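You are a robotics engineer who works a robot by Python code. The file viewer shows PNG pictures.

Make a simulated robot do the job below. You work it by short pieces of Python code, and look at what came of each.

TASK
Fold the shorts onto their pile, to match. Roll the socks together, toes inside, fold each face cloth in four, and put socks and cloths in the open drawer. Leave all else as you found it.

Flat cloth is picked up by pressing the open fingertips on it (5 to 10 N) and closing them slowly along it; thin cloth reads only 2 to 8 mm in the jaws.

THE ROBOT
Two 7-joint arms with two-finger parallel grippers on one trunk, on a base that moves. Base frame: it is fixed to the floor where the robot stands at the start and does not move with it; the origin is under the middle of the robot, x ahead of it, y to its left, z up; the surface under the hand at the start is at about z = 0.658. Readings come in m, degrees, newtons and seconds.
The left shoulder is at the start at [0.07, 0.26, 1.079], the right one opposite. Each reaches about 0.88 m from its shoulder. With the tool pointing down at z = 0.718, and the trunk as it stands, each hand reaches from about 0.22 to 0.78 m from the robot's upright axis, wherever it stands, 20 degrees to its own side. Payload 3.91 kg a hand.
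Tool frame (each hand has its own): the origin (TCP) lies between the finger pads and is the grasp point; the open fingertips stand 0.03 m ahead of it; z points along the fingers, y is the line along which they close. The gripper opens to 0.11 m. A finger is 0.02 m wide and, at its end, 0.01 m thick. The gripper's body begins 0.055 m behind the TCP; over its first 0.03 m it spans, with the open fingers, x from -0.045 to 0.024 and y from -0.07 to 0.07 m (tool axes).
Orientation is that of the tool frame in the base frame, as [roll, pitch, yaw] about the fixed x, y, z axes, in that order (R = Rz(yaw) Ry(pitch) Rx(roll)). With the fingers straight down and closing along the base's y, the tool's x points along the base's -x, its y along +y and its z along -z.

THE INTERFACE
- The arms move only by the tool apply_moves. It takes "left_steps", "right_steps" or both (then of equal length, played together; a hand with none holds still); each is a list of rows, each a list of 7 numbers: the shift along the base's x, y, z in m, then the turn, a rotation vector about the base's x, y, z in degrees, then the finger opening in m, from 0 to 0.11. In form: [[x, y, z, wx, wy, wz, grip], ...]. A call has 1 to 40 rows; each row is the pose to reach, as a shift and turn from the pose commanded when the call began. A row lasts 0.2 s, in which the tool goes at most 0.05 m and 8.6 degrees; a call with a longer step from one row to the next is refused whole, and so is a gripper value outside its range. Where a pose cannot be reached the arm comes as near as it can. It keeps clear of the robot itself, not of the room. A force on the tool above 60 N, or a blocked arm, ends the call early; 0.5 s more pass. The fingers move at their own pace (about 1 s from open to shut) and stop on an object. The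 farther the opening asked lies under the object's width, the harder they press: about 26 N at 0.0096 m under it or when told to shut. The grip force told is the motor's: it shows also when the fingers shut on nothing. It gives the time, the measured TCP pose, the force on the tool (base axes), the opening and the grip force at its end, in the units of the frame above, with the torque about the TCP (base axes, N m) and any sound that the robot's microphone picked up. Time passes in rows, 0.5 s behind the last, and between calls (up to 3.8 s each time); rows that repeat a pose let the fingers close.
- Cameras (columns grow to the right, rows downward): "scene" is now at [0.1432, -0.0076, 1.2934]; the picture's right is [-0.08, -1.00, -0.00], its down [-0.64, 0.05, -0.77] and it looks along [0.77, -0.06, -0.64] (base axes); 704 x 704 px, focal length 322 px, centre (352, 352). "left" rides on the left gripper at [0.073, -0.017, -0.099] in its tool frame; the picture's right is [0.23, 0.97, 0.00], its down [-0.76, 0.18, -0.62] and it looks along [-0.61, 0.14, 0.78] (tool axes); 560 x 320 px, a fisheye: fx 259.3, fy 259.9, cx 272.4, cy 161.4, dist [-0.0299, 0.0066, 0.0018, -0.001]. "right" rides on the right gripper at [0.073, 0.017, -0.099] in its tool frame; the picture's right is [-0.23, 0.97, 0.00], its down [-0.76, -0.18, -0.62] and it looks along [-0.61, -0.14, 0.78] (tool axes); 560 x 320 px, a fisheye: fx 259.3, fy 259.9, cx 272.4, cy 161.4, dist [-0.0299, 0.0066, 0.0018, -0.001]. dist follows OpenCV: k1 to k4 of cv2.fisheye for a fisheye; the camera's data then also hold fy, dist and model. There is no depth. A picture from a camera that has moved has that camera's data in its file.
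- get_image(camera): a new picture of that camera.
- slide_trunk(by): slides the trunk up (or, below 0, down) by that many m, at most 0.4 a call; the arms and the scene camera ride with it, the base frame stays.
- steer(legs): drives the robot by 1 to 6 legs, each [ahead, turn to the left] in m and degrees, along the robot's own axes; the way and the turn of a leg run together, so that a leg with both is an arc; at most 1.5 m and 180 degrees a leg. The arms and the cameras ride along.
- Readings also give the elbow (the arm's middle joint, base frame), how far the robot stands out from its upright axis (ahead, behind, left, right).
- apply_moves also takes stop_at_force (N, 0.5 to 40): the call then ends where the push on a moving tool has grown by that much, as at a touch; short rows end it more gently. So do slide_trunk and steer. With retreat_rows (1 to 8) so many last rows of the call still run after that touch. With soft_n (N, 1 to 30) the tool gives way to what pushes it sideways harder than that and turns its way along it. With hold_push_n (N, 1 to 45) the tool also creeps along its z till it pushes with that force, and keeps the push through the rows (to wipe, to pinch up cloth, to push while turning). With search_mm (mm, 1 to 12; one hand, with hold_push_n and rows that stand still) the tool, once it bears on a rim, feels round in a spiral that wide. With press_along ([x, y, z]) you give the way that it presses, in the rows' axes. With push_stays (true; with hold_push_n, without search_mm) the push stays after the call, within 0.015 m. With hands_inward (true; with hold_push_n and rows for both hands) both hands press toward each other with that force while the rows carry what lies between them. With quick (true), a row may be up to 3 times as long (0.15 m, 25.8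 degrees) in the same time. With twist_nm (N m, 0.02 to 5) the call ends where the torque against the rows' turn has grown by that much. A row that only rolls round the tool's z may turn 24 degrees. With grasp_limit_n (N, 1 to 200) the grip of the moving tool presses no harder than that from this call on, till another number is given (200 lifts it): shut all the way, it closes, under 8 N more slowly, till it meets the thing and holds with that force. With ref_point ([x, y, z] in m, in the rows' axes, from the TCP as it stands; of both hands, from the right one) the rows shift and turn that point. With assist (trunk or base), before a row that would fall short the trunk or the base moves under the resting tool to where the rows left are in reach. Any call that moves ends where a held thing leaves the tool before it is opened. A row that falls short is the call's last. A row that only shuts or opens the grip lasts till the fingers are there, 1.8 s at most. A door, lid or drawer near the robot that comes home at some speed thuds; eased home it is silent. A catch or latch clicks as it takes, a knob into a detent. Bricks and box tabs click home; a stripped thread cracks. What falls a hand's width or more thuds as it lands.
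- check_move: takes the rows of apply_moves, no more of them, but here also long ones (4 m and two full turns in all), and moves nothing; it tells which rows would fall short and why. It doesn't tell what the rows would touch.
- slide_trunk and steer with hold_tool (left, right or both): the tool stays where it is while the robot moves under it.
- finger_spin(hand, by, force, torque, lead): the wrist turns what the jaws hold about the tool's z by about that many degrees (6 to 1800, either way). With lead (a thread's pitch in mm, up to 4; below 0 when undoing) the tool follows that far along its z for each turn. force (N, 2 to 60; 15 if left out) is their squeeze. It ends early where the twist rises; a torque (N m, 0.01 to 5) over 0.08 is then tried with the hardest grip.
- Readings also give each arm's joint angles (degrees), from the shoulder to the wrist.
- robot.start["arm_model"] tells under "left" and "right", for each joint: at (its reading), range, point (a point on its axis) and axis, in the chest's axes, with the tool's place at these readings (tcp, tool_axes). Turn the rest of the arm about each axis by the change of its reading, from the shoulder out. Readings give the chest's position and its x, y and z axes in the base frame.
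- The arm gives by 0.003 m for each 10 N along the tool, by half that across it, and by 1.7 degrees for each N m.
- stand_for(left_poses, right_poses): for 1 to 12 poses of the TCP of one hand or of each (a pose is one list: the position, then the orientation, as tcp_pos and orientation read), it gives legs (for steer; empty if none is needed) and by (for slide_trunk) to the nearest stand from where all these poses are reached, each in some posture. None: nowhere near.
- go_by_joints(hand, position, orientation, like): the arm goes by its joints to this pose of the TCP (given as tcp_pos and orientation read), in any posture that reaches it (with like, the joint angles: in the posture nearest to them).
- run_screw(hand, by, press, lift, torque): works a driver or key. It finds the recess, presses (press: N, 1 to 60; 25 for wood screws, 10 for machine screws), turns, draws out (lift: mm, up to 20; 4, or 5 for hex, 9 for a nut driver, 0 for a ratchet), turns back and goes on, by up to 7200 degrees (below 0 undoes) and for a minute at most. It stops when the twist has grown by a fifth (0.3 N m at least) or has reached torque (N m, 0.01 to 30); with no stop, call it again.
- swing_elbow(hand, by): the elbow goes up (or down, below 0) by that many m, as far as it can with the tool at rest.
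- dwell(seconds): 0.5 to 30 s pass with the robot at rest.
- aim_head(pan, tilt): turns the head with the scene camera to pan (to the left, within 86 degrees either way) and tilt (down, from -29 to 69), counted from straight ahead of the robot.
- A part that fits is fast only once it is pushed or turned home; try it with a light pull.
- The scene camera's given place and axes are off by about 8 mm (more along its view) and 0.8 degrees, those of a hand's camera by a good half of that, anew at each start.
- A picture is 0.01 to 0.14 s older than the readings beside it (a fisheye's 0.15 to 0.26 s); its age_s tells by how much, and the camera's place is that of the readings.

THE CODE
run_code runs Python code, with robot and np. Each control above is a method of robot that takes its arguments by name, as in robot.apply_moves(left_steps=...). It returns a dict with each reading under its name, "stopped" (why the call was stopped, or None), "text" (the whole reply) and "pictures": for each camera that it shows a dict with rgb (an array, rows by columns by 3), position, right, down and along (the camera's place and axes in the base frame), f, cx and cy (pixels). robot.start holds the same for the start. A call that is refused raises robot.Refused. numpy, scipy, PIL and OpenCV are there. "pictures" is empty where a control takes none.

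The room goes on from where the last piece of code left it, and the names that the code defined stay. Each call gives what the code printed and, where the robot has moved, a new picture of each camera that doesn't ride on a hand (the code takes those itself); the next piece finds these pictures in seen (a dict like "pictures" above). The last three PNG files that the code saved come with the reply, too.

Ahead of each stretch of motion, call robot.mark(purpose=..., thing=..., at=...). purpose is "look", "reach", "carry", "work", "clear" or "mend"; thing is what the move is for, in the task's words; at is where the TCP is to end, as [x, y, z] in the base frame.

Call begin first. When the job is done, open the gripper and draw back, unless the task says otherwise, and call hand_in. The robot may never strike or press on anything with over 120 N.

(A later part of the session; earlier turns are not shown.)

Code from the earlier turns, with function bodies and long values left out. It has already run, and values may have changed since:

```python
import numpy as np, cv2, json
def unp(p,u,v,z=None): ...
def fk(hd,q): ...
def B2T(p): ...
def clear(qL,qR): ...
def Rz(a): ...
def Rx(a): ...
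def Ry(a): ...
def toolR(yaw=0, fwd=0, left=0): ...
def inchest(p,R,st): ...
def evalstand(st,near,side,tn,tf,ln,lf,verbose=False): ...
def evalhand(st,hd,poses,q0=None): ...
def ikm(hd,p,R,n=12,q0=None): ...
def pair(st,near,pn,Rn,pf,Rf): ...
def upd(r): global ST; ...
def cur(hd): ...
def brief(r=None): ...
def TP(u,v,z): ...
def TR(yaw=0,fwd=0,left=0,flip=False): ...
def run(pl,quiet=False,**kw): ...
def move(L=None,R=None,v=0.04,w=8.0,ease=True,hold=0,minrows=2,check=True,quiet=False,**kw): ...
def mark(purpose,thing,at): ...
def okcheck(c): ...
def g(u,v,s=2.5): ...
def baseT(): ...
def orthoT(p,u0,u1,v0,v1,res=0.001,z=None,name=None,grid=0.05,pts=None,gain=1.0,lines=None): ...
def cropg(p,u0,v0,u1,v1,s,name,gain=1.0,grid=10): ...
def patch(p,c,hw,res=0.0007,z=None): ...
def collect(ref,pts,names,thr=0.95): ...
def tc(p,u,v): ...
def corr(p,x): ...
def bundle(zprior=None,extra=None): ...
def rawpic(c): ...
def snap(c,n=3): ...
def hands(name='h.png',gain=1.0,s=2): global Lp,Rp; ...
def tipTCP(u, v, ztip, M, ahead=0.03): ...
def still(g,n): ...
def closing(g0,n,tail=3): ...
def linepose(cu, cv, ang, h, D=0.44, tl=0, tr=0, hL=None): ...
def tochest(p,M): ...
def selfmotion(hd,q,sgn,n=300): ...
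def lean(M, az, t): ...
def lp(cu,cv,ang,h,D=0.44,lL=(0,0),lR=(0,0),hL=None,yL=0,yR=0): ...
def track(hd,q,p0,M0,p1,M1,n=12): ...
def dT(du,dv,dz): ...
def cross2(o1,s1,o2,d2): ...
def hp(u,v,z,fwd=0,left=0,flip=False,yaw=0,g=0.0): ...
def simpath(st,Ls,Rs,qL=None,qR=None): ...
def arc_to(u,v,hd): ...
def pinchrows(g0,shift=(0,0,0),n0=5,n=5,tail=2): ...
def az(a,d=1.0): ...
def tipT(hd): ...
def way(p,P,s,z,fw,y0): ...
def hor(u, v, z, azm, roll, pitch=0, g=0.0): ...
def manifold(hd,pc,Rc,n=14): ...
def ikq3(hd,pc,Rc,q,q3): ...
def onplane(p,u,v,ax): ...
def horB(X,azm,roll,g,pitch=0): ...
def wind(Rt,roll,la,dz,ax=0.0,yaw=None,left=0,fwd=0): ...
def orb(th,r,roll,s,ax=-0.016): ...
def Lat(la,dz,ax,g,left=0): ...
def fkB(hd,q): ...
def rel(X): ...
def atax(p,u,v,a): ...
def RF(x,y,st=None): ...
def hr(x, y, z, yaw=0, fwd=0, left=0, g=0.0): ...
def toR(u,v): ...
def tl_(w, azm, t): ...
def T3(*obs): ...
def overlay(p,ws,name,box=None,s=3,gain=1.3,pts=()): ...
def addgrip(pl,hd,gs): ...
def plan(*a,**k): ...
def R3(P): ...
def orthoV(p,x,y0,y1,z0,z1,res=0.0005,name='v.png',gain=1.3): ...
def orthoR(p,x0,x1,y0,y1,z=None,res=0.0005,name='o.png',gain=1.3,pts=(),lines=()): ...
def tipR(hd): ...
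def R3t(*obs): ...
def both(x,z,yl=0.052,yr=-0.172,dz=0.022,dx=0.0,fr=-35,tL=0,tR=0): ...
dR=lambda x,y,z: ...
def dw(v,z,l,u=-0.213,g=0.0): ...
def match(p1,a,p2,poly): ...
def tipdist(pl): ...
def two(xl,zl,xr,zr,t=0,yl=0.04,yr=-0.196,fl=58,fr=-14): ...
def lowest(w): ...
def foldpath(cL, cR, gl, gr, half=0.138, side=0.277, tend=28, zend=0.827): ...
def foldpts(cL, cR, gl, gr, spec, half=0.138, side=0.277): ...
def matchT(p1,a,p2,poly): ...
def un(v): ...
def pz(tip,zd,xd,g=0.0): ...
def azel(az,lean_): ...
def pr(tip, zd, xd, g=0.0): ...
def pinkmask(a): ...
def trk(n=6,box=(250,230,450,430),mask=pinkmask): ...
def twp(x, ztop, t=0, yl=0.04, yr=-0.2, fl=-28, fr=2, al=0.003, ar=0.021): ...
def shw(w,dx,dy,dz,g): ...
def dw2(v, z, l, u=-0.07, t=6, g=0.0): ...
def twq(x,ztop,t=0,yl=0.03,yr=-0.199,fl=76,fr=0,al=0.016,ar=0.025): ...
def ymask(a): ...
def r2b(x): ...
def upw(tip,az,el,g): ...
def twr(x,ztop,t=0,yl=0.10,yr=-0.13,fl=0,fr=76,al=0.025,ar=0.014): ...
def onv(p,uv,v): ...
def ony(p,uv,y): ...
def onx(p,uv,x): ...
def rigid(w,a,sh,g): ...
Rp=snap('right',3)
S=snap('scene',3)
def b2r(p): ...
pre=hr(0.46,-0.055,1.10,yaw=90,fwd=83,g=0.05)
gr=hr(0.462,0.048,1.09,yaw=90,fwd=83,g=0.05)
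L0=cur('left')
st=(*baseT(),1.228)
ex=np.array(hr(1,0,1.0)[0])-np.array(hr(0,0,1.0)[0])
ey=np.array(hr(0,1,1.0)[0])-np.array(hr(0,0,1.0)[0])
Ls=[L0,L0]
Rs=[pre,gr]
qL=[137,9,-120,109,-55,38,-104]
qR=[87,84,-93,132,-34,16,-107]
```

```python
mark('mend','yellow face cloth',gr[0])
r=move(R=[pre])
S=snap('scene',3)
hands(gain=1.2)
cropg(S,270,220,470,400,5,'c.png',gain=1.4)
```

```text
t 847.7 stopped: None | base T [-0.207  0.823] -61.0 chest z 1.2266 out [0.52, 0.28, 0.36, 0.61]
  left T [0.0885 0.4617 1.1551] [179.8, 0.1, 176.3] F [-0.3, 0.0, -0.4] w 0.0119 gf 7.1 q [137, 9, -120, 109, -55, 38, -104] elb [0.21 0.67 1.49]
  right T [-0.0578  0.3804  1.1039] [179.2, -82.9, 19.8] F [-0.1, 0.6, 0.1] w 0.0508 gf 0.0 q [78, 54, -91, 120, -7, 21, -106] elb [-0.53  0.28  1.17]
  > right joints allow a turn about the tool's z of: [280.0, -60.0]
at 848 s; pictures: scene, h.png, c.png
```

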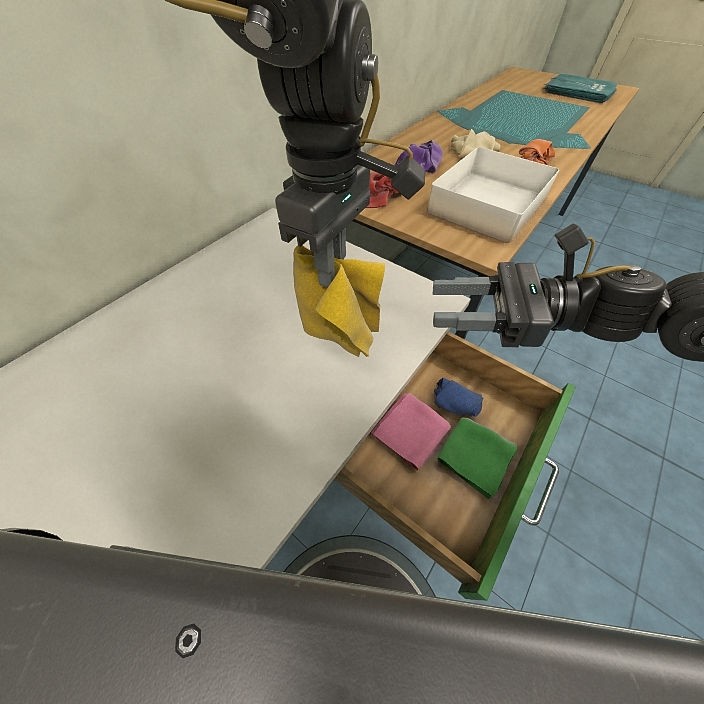

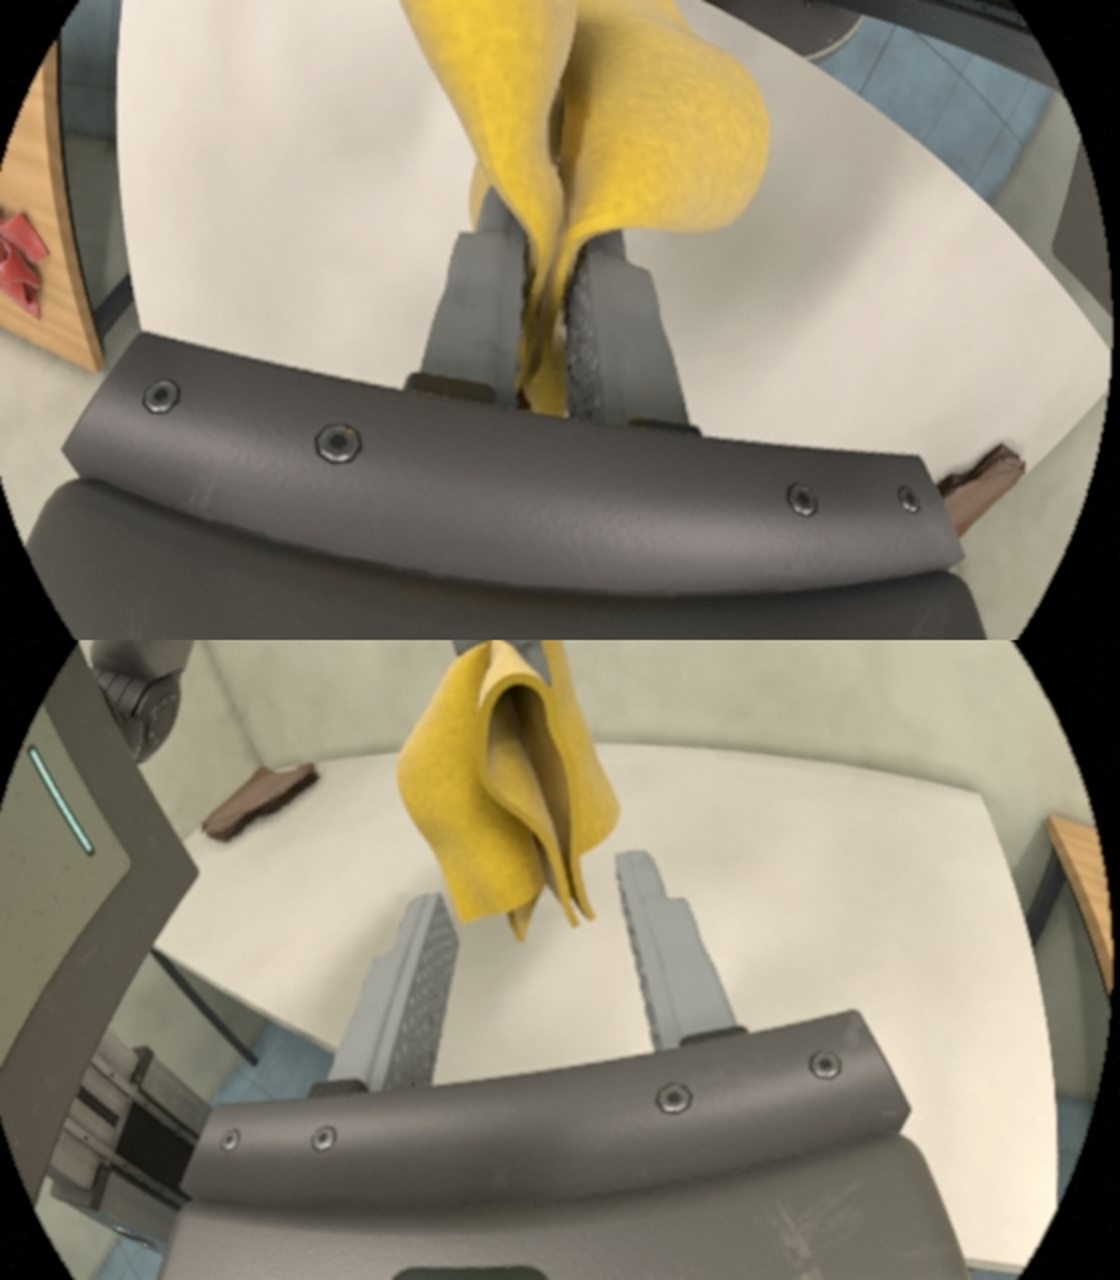

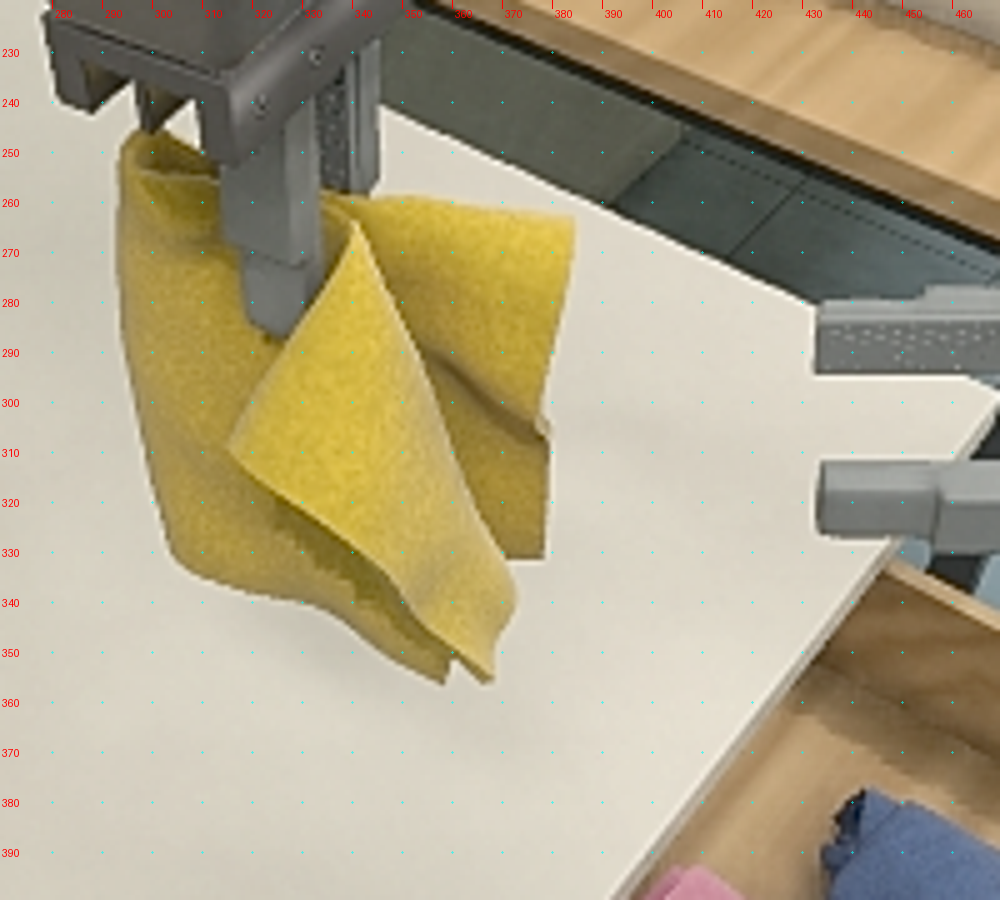

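```python
cropg(Rp,185,0,335,165,6,'c2.png',gain=1.2)
```

```text
at 848 s; pictures: c2.png
```

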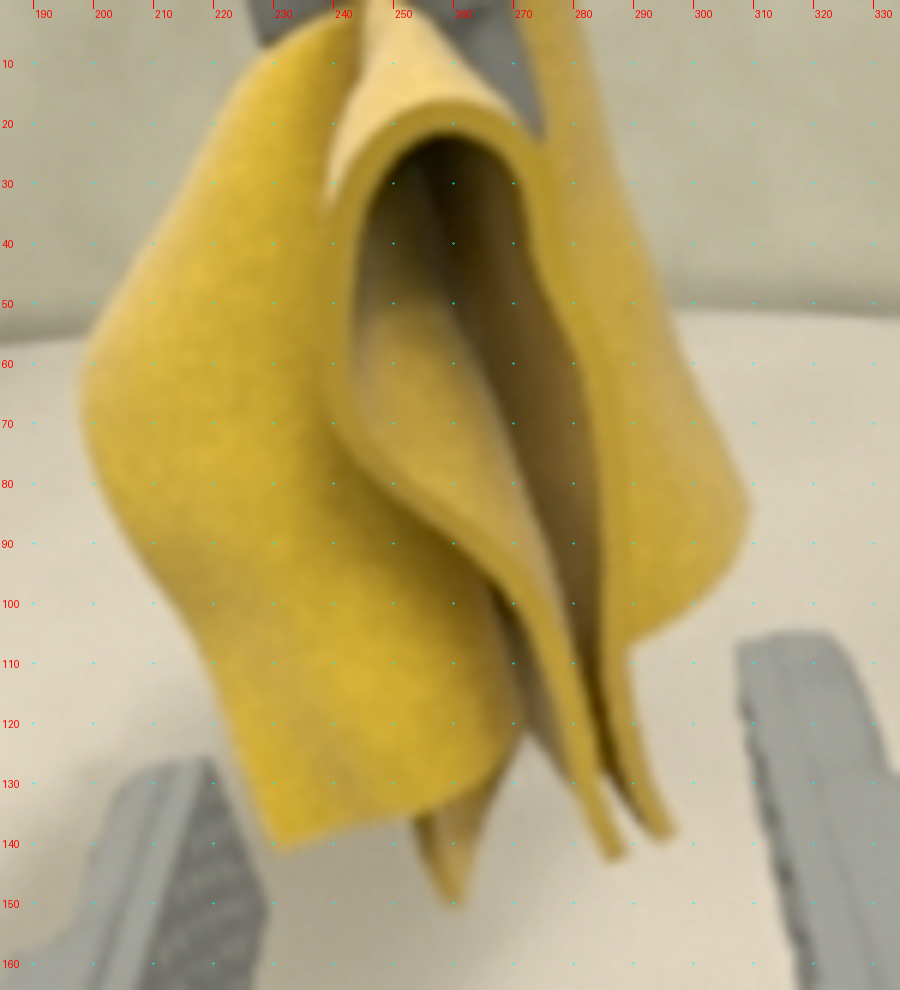

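```python
print('top',R3t((S,384,263),(Rp,259,18)))
print('botnear',R3t((S,378.3,331),(Rp,287,143)))
print('bulge',R3t((S,377,304),(Rp,242,72)))
print('mid',R3t((S,379.5,306),(Rp,284,75)))
print('other corner',R3t((S,367.5,356),(Rp,231,141)))
print('other corner2',R3t((S,358.5,356.5),(Rp,260,151)))
print('other top',R3t((S,316,310),(Rp,198,65)))
gr=hr(0.46,0.048,1.088,yaw=90,fwd=85,g=0.04)
overlay(Rp,[gr],'ov.png',box=(185,0,335,165),s=6)
overlay(S,[gr],'ov2.png',box=(280,230,450,380),s=6)
```

```text
[0.4689 0.0154 1.1524] [0.0001 0.0001]
top [0.46885459 0.01540753 1.15241957]
[0.4646 0.015  1.0256] [0.001 0.001]
botnear [0.46463171 0.01496968 1.02556219]
[0.4422 0.0199 1.1079] [0.0018 0.0018]
bulge [0.44220514 0.01992327 1.10789137]
[0.4696 0.0198 1.089 ] [0.0108 0.0108]
mid [0.46956864 0.01978369 1.08899803]
[0.4079 0.0262 1.0337] [0.0007 0.0007]
other corner [0.40792363 0.02622522 1.03367184]
[0.4302 0.0416 0.9985] [0.0004 0.0004]
other corner2 [0.43019442 0.04158129 0.99850469]
[0.3961 0.0865 1.1143] [0.0137 0.0137]
other top [0.39612097 0.08652321 1.11429559]
at 848 s; pictures: ov.png, ov2.png
```

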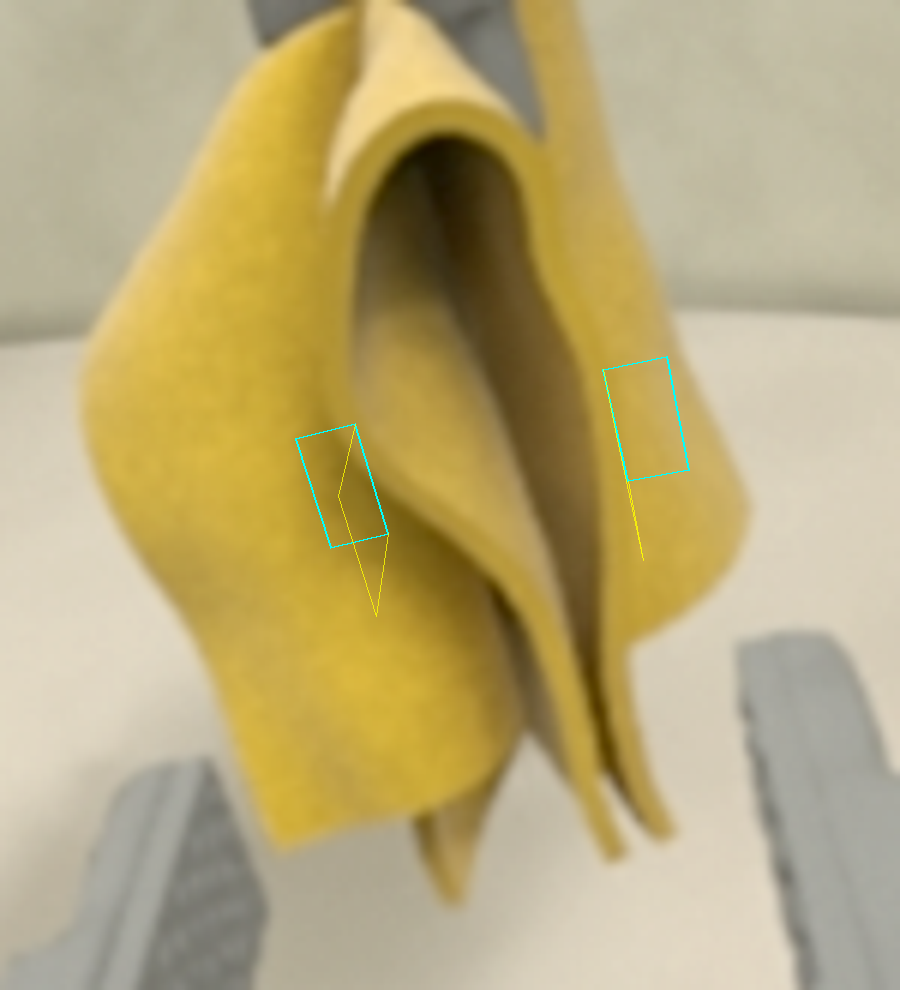

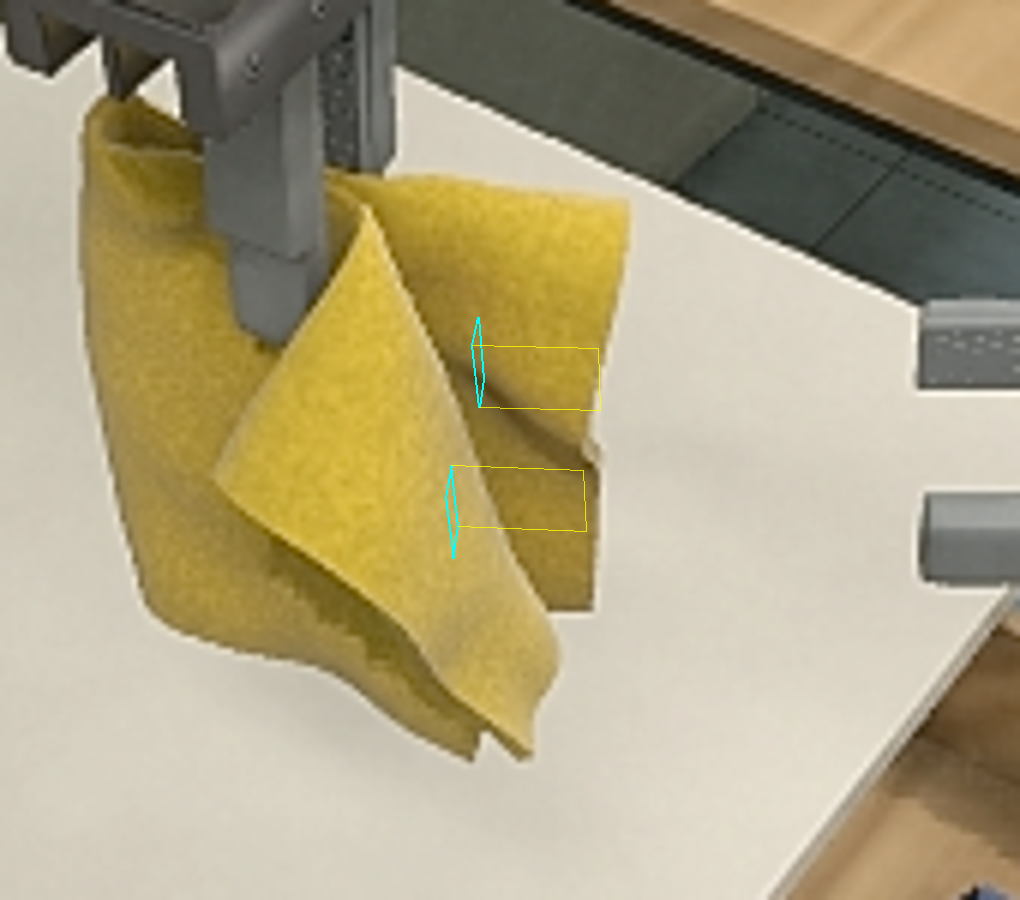

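```python
w1=hr(0.461,0.005,1.087,yaw=90,fwd=88,g=0.052)
gr=hr(0.461,0.045,1.086,yaw=90,fwd=89,g=0.046)
mark('mend','yellow face cloth',gr[0])
r=move(R=[w1,gr],v=0.025)
S=snap('scene',3)
hands(gain=1.2)
cropg(S,270,220,470,400,5,'c.png',gain=1.4)
```

```text
t 849.6 stopped: None | base T [-0.207  0.823] -61.0 chest z 1.2271 out [0.52, 0.28, 0.36, 0.54]
  left T [0.089  0.4617 1.1548] [179.8, 0.1, 176.3] F [-0.2, -0.1, -0.4] w 0.0119 gf 6.8 q [137, 9, -120, 109, -55, 38, -104] elb [0.21 0.67 1.49]
  right T [0.0304 0.4267 1.0861] [-167.7, -88.8, 6.9] F [-0.2, 0.6, 0.1] w 0.0448 gf 0.1 q [71, 38, -91, 116, 0, 12, -109] elb [-0.44  0.27  1.13]
  > right joints allow a turn about the tool's z of: [290.0, -60.0]
at 850 s; pictures: scene, h.png, c.png
```

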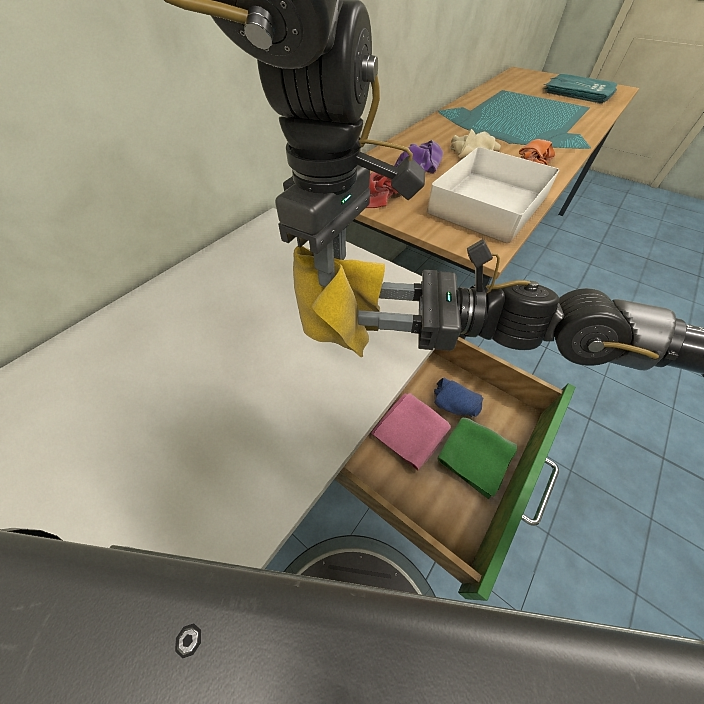

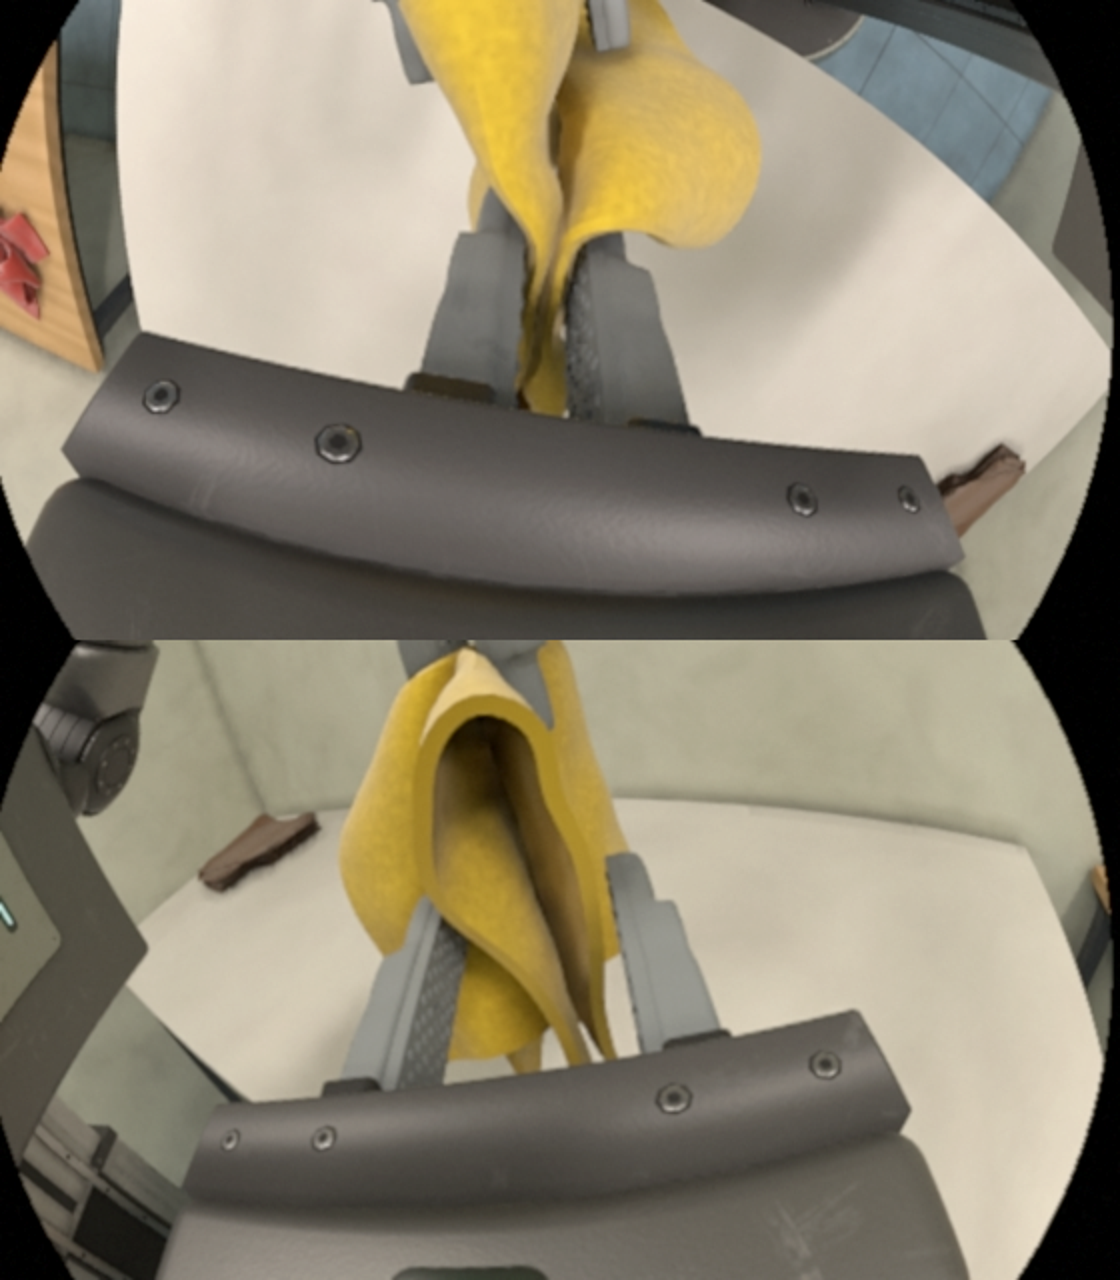

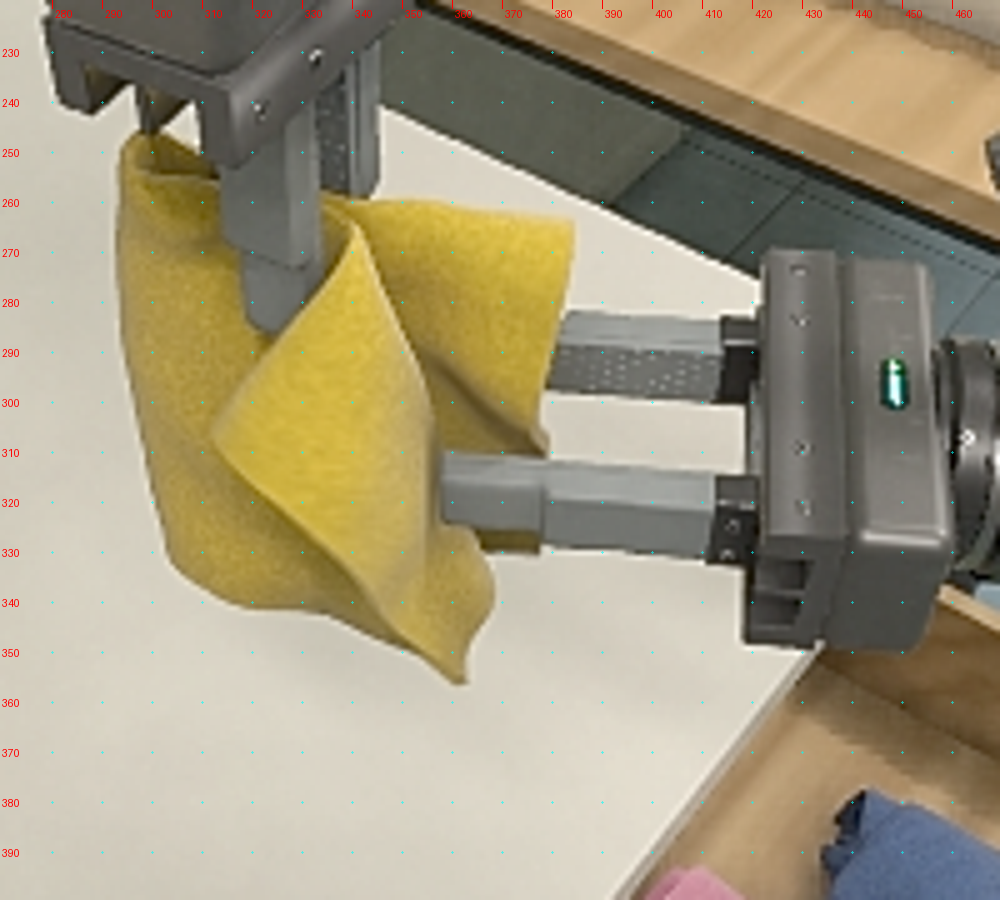

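```python
g1=hr(0.462,0.043,1.086,yaw=90,fwd=89,g=0.0)
pl=plan(None,[g1],0.02,8.0)
n=len(pl['right_steps']); print(n)
rows=pl['right_steps']
last=list(rows[-1])
rows=[last[:6]+[0.03],last[:6]+[0.015],last[:6]+[0.0],last[:6]+[0.0]]
r=run({'right_steps':rows},grasp_limit_n=12)
S=snap('scene',3)
hands(gain=1.2)
cropg(S,270,220,470,400,5,'c.png',gain=1.4)
```

```text
2
t 853.6 stopped: None | base T [-0.207  0.823] -61.0 chest z 1.2271 out [0.52, 0.28, 0.36, 0.54]
  left T [0.089  0.4617 1.1549] [179.8, 0.1, 176.3] F [-0.2, 0.0, -0.3] w 0.0119 gf 7.2 q [137, 9, -120, 109, -55, 38, -104] elb [0.21 0.67 1.49]
  right T [0.0283 0.4258 1.087 ] [-175.5, -89.3, 14.8] F [0.1, 0.6, 0.2] w 0.0056 gf 13.8 q [71, 39, -91, 116, 0, 13, -109] elb [-0.44  0.27  1.12]
  > right joints allow a turn about the tool's z of: [290.0, -60.0]
at 854 s; pictures: scene, h.png, c.png
```

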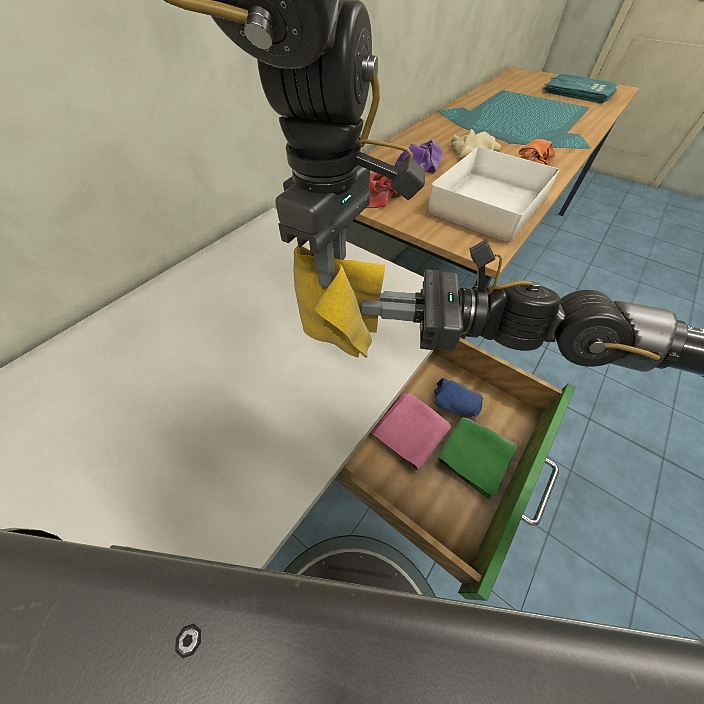

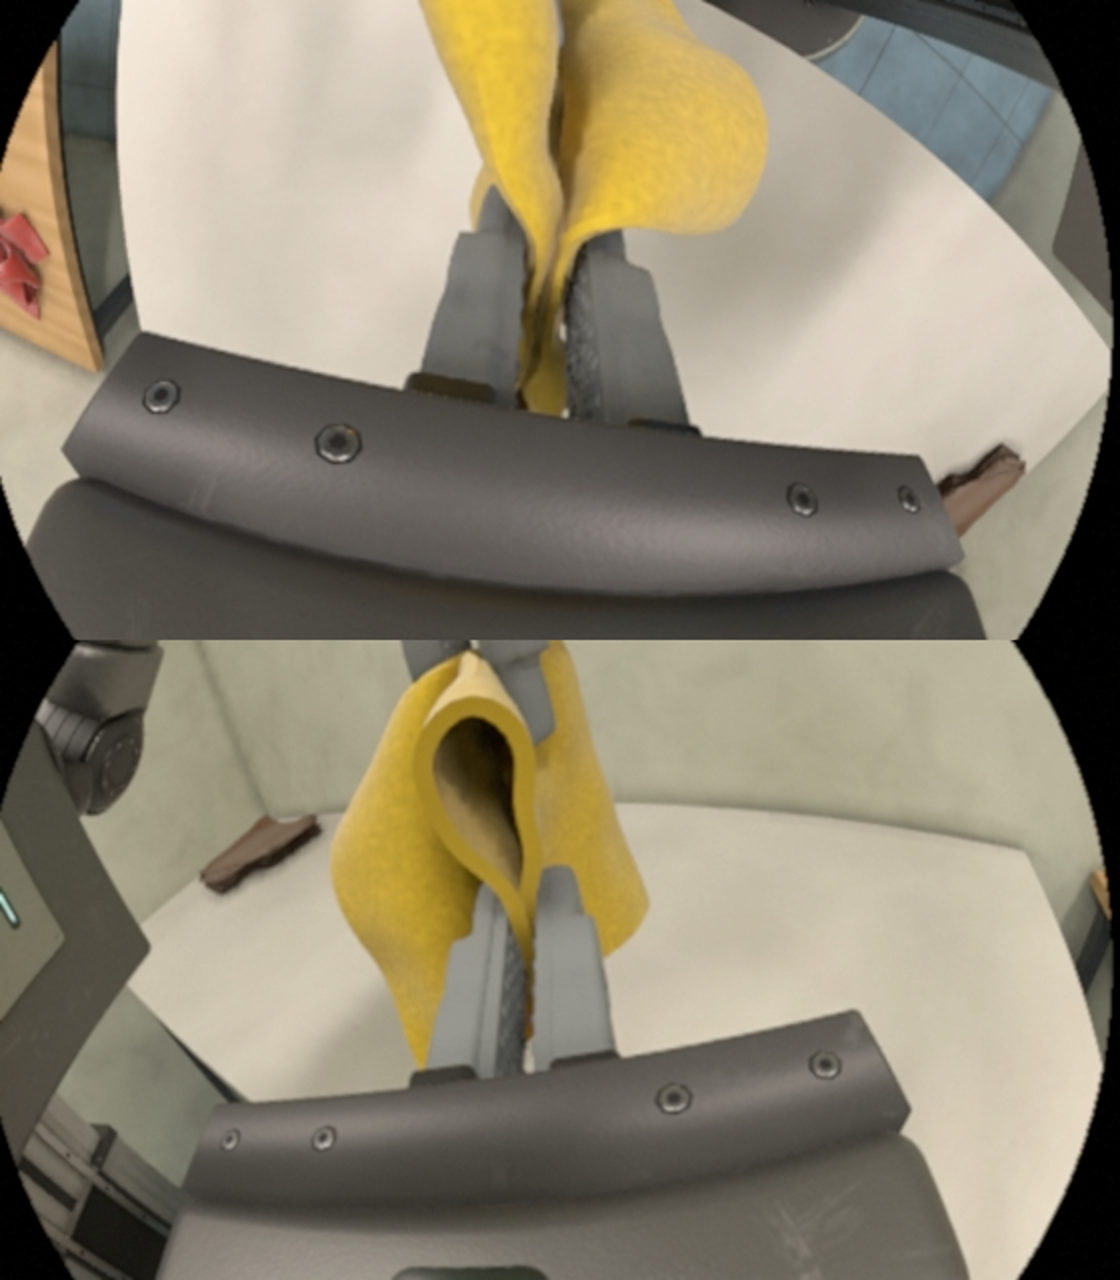

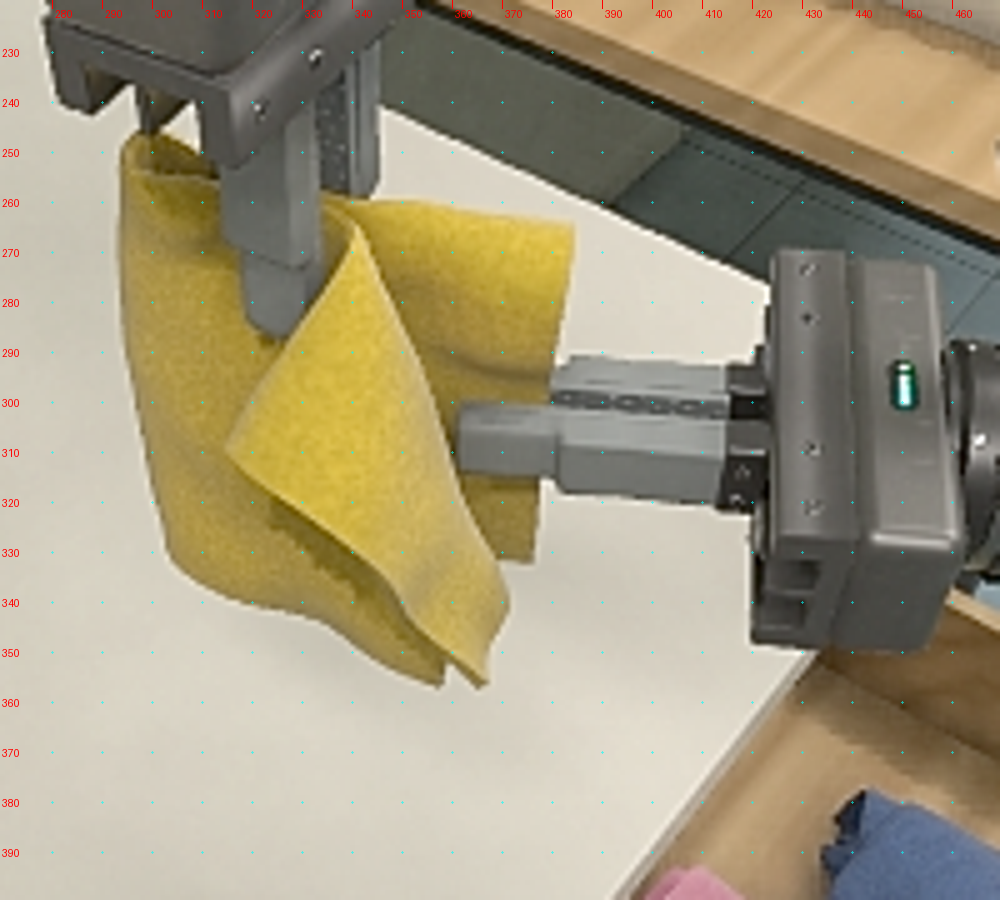

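```python
L0=cur('left'); R0=cur('right')
L0=(L0[0],L0[1],0.0); R0=(R0[0],R0[1],0.0)
ax=ex; piv=R0[0]+0.03*R0[1][:,2]
Ls=[];Rs=[]
for f in np.linspace(0,1,9)[1:]:
    a=-88*f; sh=np.array([0,-0.10,0.035])*f
    s=sh[0]*ex+sh[1]*ey+np.array([0,0,sh[2]])
    Ls.append(rigid(L0,a,s,0.0)); Rs.append(rigid(R0,a,s,0.0))
simpath(st,Ls,Rs,[137,9,-120,109,-55,38,-104],[71,39,-91,116,0,13,-109])
pl=plan(Ls,Rs,0.03,6.0)
print(len(pl['left_steps']))
okcheck(robot.check_move(**pl))
print(tipdist(pl))
```

```text
l [134, 18, -117, 113, -49, 32, -102] e0.000/0 d0.429 elb[0.27 0.69 1.47] r [80, 40, -92, 118, -10, 10, -103] e0.000/0 d0.410 elb[-0.45  0.26  1.17] [0.052 0.155]
 l [130, 25, -116, 116, -43, 27, -102] e0.000/0 d0.415 elb[0.31 0.71 1.44] r [89, 40, -93, 120, -20, 9, -96] e0.000/0 d0.402 elb[-0.44  0.26  1.22] [0.052 0.185]
 l [125, 32, -114, 119, -36, 22, -104] e0.000/0 d0.404 elb[0.35 0.72 1.41] r [98, 38, -94, 120, -31, 10, -89] e0.000/0 d0.401 elb[-0.43  0.26  1.27] [0.052 0.212]
 l [118, 37, -113, 121, -28, 18, -108] e0.000/0 d0.396 elb[0.37 0.74 1.37] r [106, 34, -96, 119, -40, 13, -84] e0.000/0 d0.405 elb[-0.41  0.27  1.32] [0.052 0.234]
 l [110, 41, -112, 122, -19, 14, -112] e0.000/0 d0.393 elb[0.39 0.75 1.32] r [113, 29, -97, 116, -48, 18, -81] e0.000/0 d0.414 elb[-0.38  0.28  1.36] [0.052 0.22 ]
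 l [101, 43, -111, 121, -9, 12, -118] e0.000/0 d0.395 elb[0.4  0.75 1.28] r [119, 23, -100, 113, -56, 23, -80] e0.000/0 d0.426 elb[-0.35  0.3   1.4 ] [0.052 0.199]
 l [92, 43, -109, 120, 1, 13, -124] e0.000/0 d0.403 elb[0.41 0.75 1.23] r [124, 17, -102, 109, -63, 28, -81] e0.000/0 d0.440 elb[-0.32  0.32  1.43] [0.052 0.174]
 l [82, 41, -108, 117, 12, 15, -129] e0.000/0 d0.418 elb[0.4  0.74 1.18] r [128, 10, -106, 105, -69, 33, -83] e0.000/0 d0.454 elb[-0.28  0.35  1.45] [0.052 0.149]
17
[0.056 0.056 0.056 0.056 0.056 0.056 0.056 0.056 0.056 0.056 0.056 0.056
 0.056 0.056 0.056 0.056 0.056]
at 854 s; pictures: scene
```

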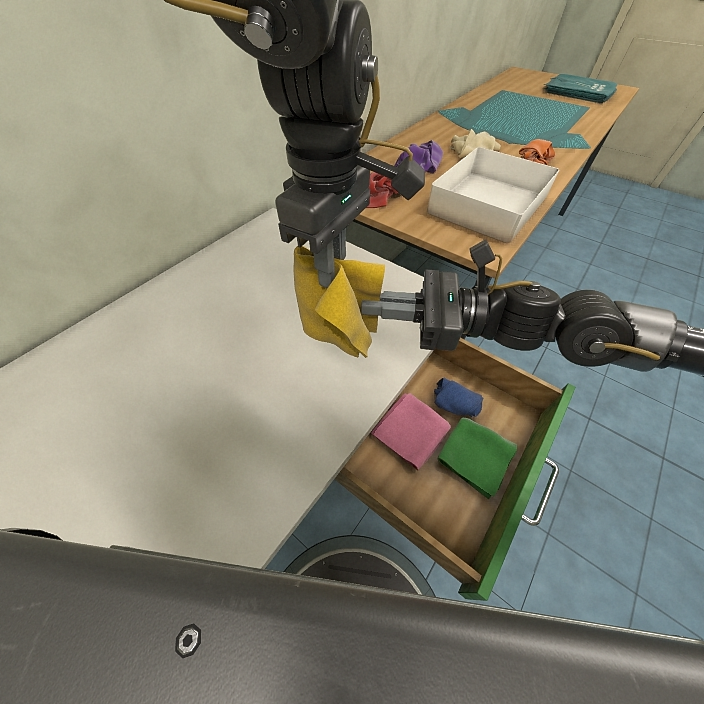

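```python
mark('mend','yellow face cloth',Rs[-1][0])
r=run(pl)
S=snap('scene',3)
hands(gain=1.2)
cropg(S,330,220,530,420,5,'c.png',gain=1.4)
print(tipR('left'),tipR('right'))
```

```text
t 858.4 stopped: None | base T [-0.207  0.823] -61.0 chest z 1.228 out [0.52, 0.28, 0.56, 0.36]
  left T [0.0277 0.4273 1.0836] [-95.8, -67.1, 114.1] F [0.8, 0.8, -0.2] w 0.0119 gf 6.8 q [82, 41, -107, 117, 11, 15, -129] elb [0.4  0.74 1.18]
  right T [-0.0344  0.3915  1.1517] [-179.9, -1.2, 19.2] F [0.0, 0.6, -0.2] w 0.0056 gf 13.8 q [127, 10, -105, 105, -70, 33, -83] elb [-0.28  0.35  1.45]
  > left joints allow a turn about the tool's z of: [40.0, -300.0]
  > right joints allow a turn about the tool's z of: [250.0, -90.0]
[ 0.4599 -0.0168  1.0824] [ 0.4612 -0.0579  1.1217]
at 859 s; pictures: scene, h.png, c.png
```

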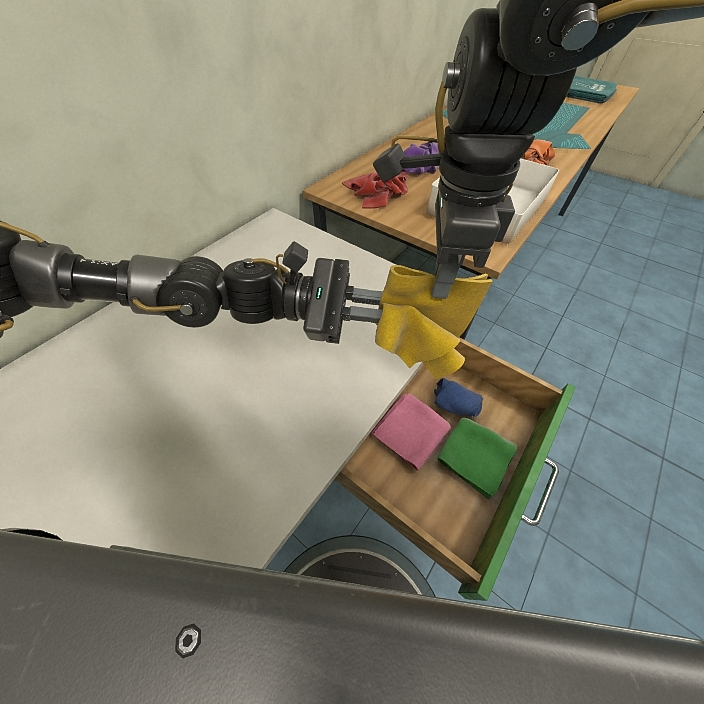

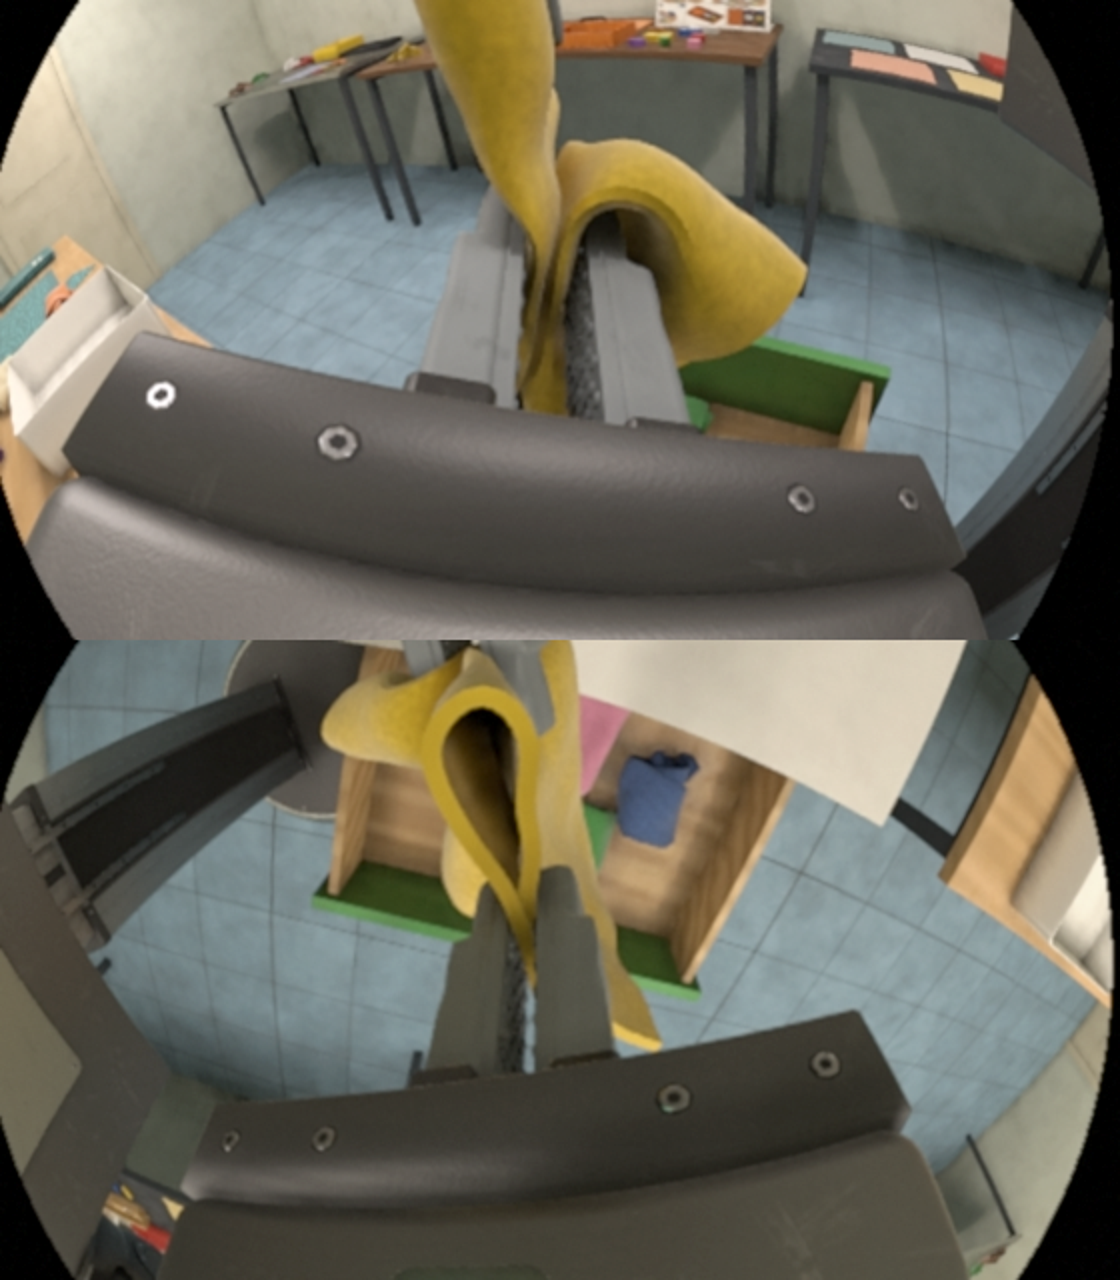

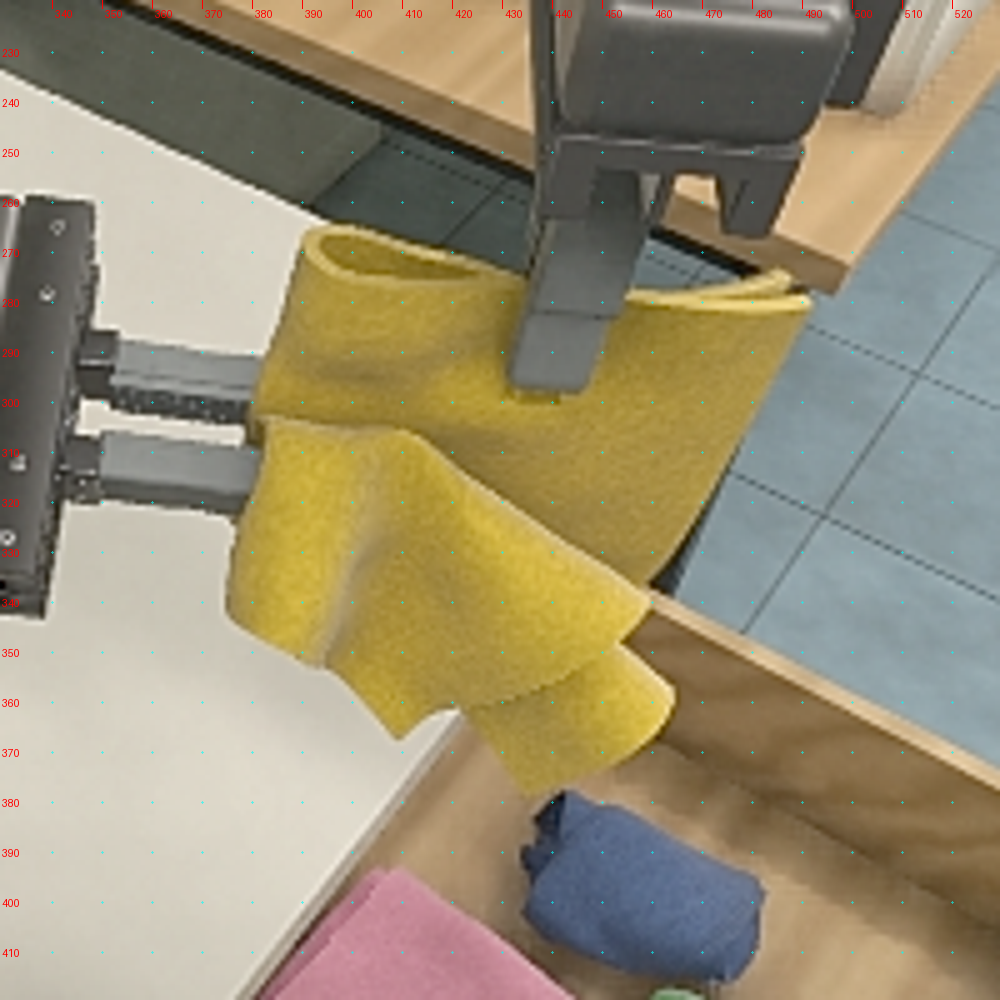

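```python
L0=cur('left')
zt=L0[1][:,2]
Ls=[(L0[0]-0.004*zt,L0[1],0.024),(L0[0]-0.02*zt+np.array([0,0,-0.004]),L0[1],0.034),(L0[0]-0.07*zt+np.array([0,0,-0.012]),L0[1],0.034),(L0[0]-0.16*zt+np.array([0,0,-0.02]),L0[1],0.034)]
pl=plan(Ls,None,0.018,6.0)
print(np.round(pl['left_steps'],3))
okcheck(robot.check_move(**pl))
```

```text
[[ 0.005  0.002  0.     0.     0.     0.     0.025]
 [ 0.018  0.006 -0.003  0.     0.     0.     0.033]
 [ 0.034  0.012 -0.006  0.     0.     0.     0.034]
 [ 0.05   0.017 -0.008  0.     0.     0.     0.034]
 [ 0.067  0.023 -0.009  0.     0.     0.     0.034]
 [ 0.083  0.028 -0.011  0.     0.     0.     0.034]
 [ 0.099  0.034 -0.012  0.     0.     0.     0.034]
 [ 0.115  0.039 -0.013  0.     0.     0.     0.034]
 [ 0.132  0.045 -0.013  0.     0.     0.     0.034]
 [ 0.145  0.049 -0.014  0.     0.     0.     0.034]
 [ 0.151  0.051 -0.014  0.     0.     0.     0.034]]
at 859 s; pictures: scene
```

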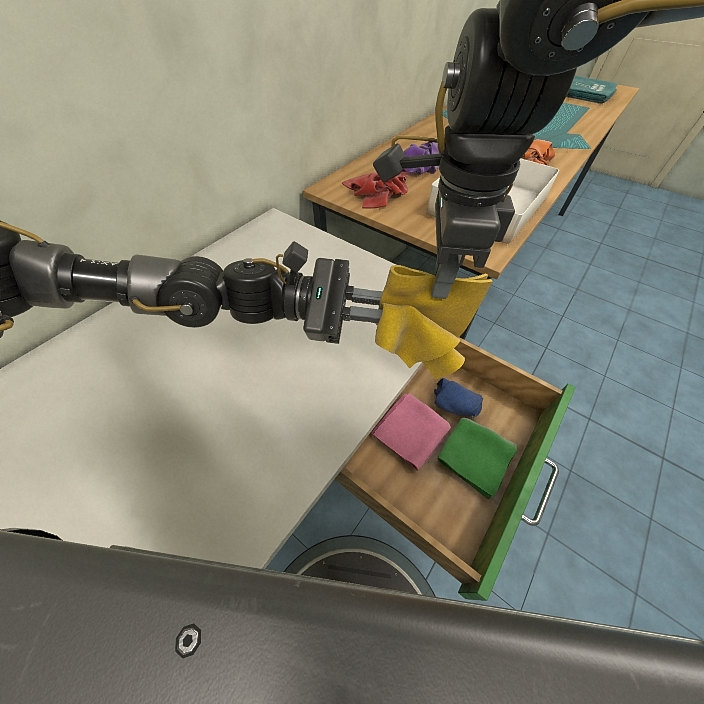

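```python
pl['left_steps']=[[0,0,0,0,0,0,0.026]]+[list(x[:6])+[max(x[6],0.03)] for x in pl['left_steps']]
mark('clear','yellow face cloth',Ls[-1][0])
r=run(pl)
S=snap('scene',3)
hands(gain=1.2)
cropg(S,330,220,530,460,4,'c.png',gain=1.4)
```

```text
t 861.9 stopped: None | base T [-0.207  0.823] -61.0 chest z 1.2273 out [0.52, 0.28, 0.66, 0.36]
  left T [0.168  0.5042 1.0699] [-95.9, -67.1, 114.4] F [0.7, 0.8, 0.1] w 0.0333 gf 0.0 q [83, 62, -110, 114, 9, 38, -132] elb [0.43 0.87 1.19]
  right T [-0.0341  0.3912  1.1511] [-179.9, -1.2, 19.2] F [-0.2, 0.5, -0.6] w 0.0056 gf 13.4 q [127, 10, -105, 105, -70, 33, -83] elb [-0.28  0.35  1.45]
  > left joints allow a turn about the tool's z of: [40.0, -310.0]
at 863 s; pictures: scene, h.png, c.png
```

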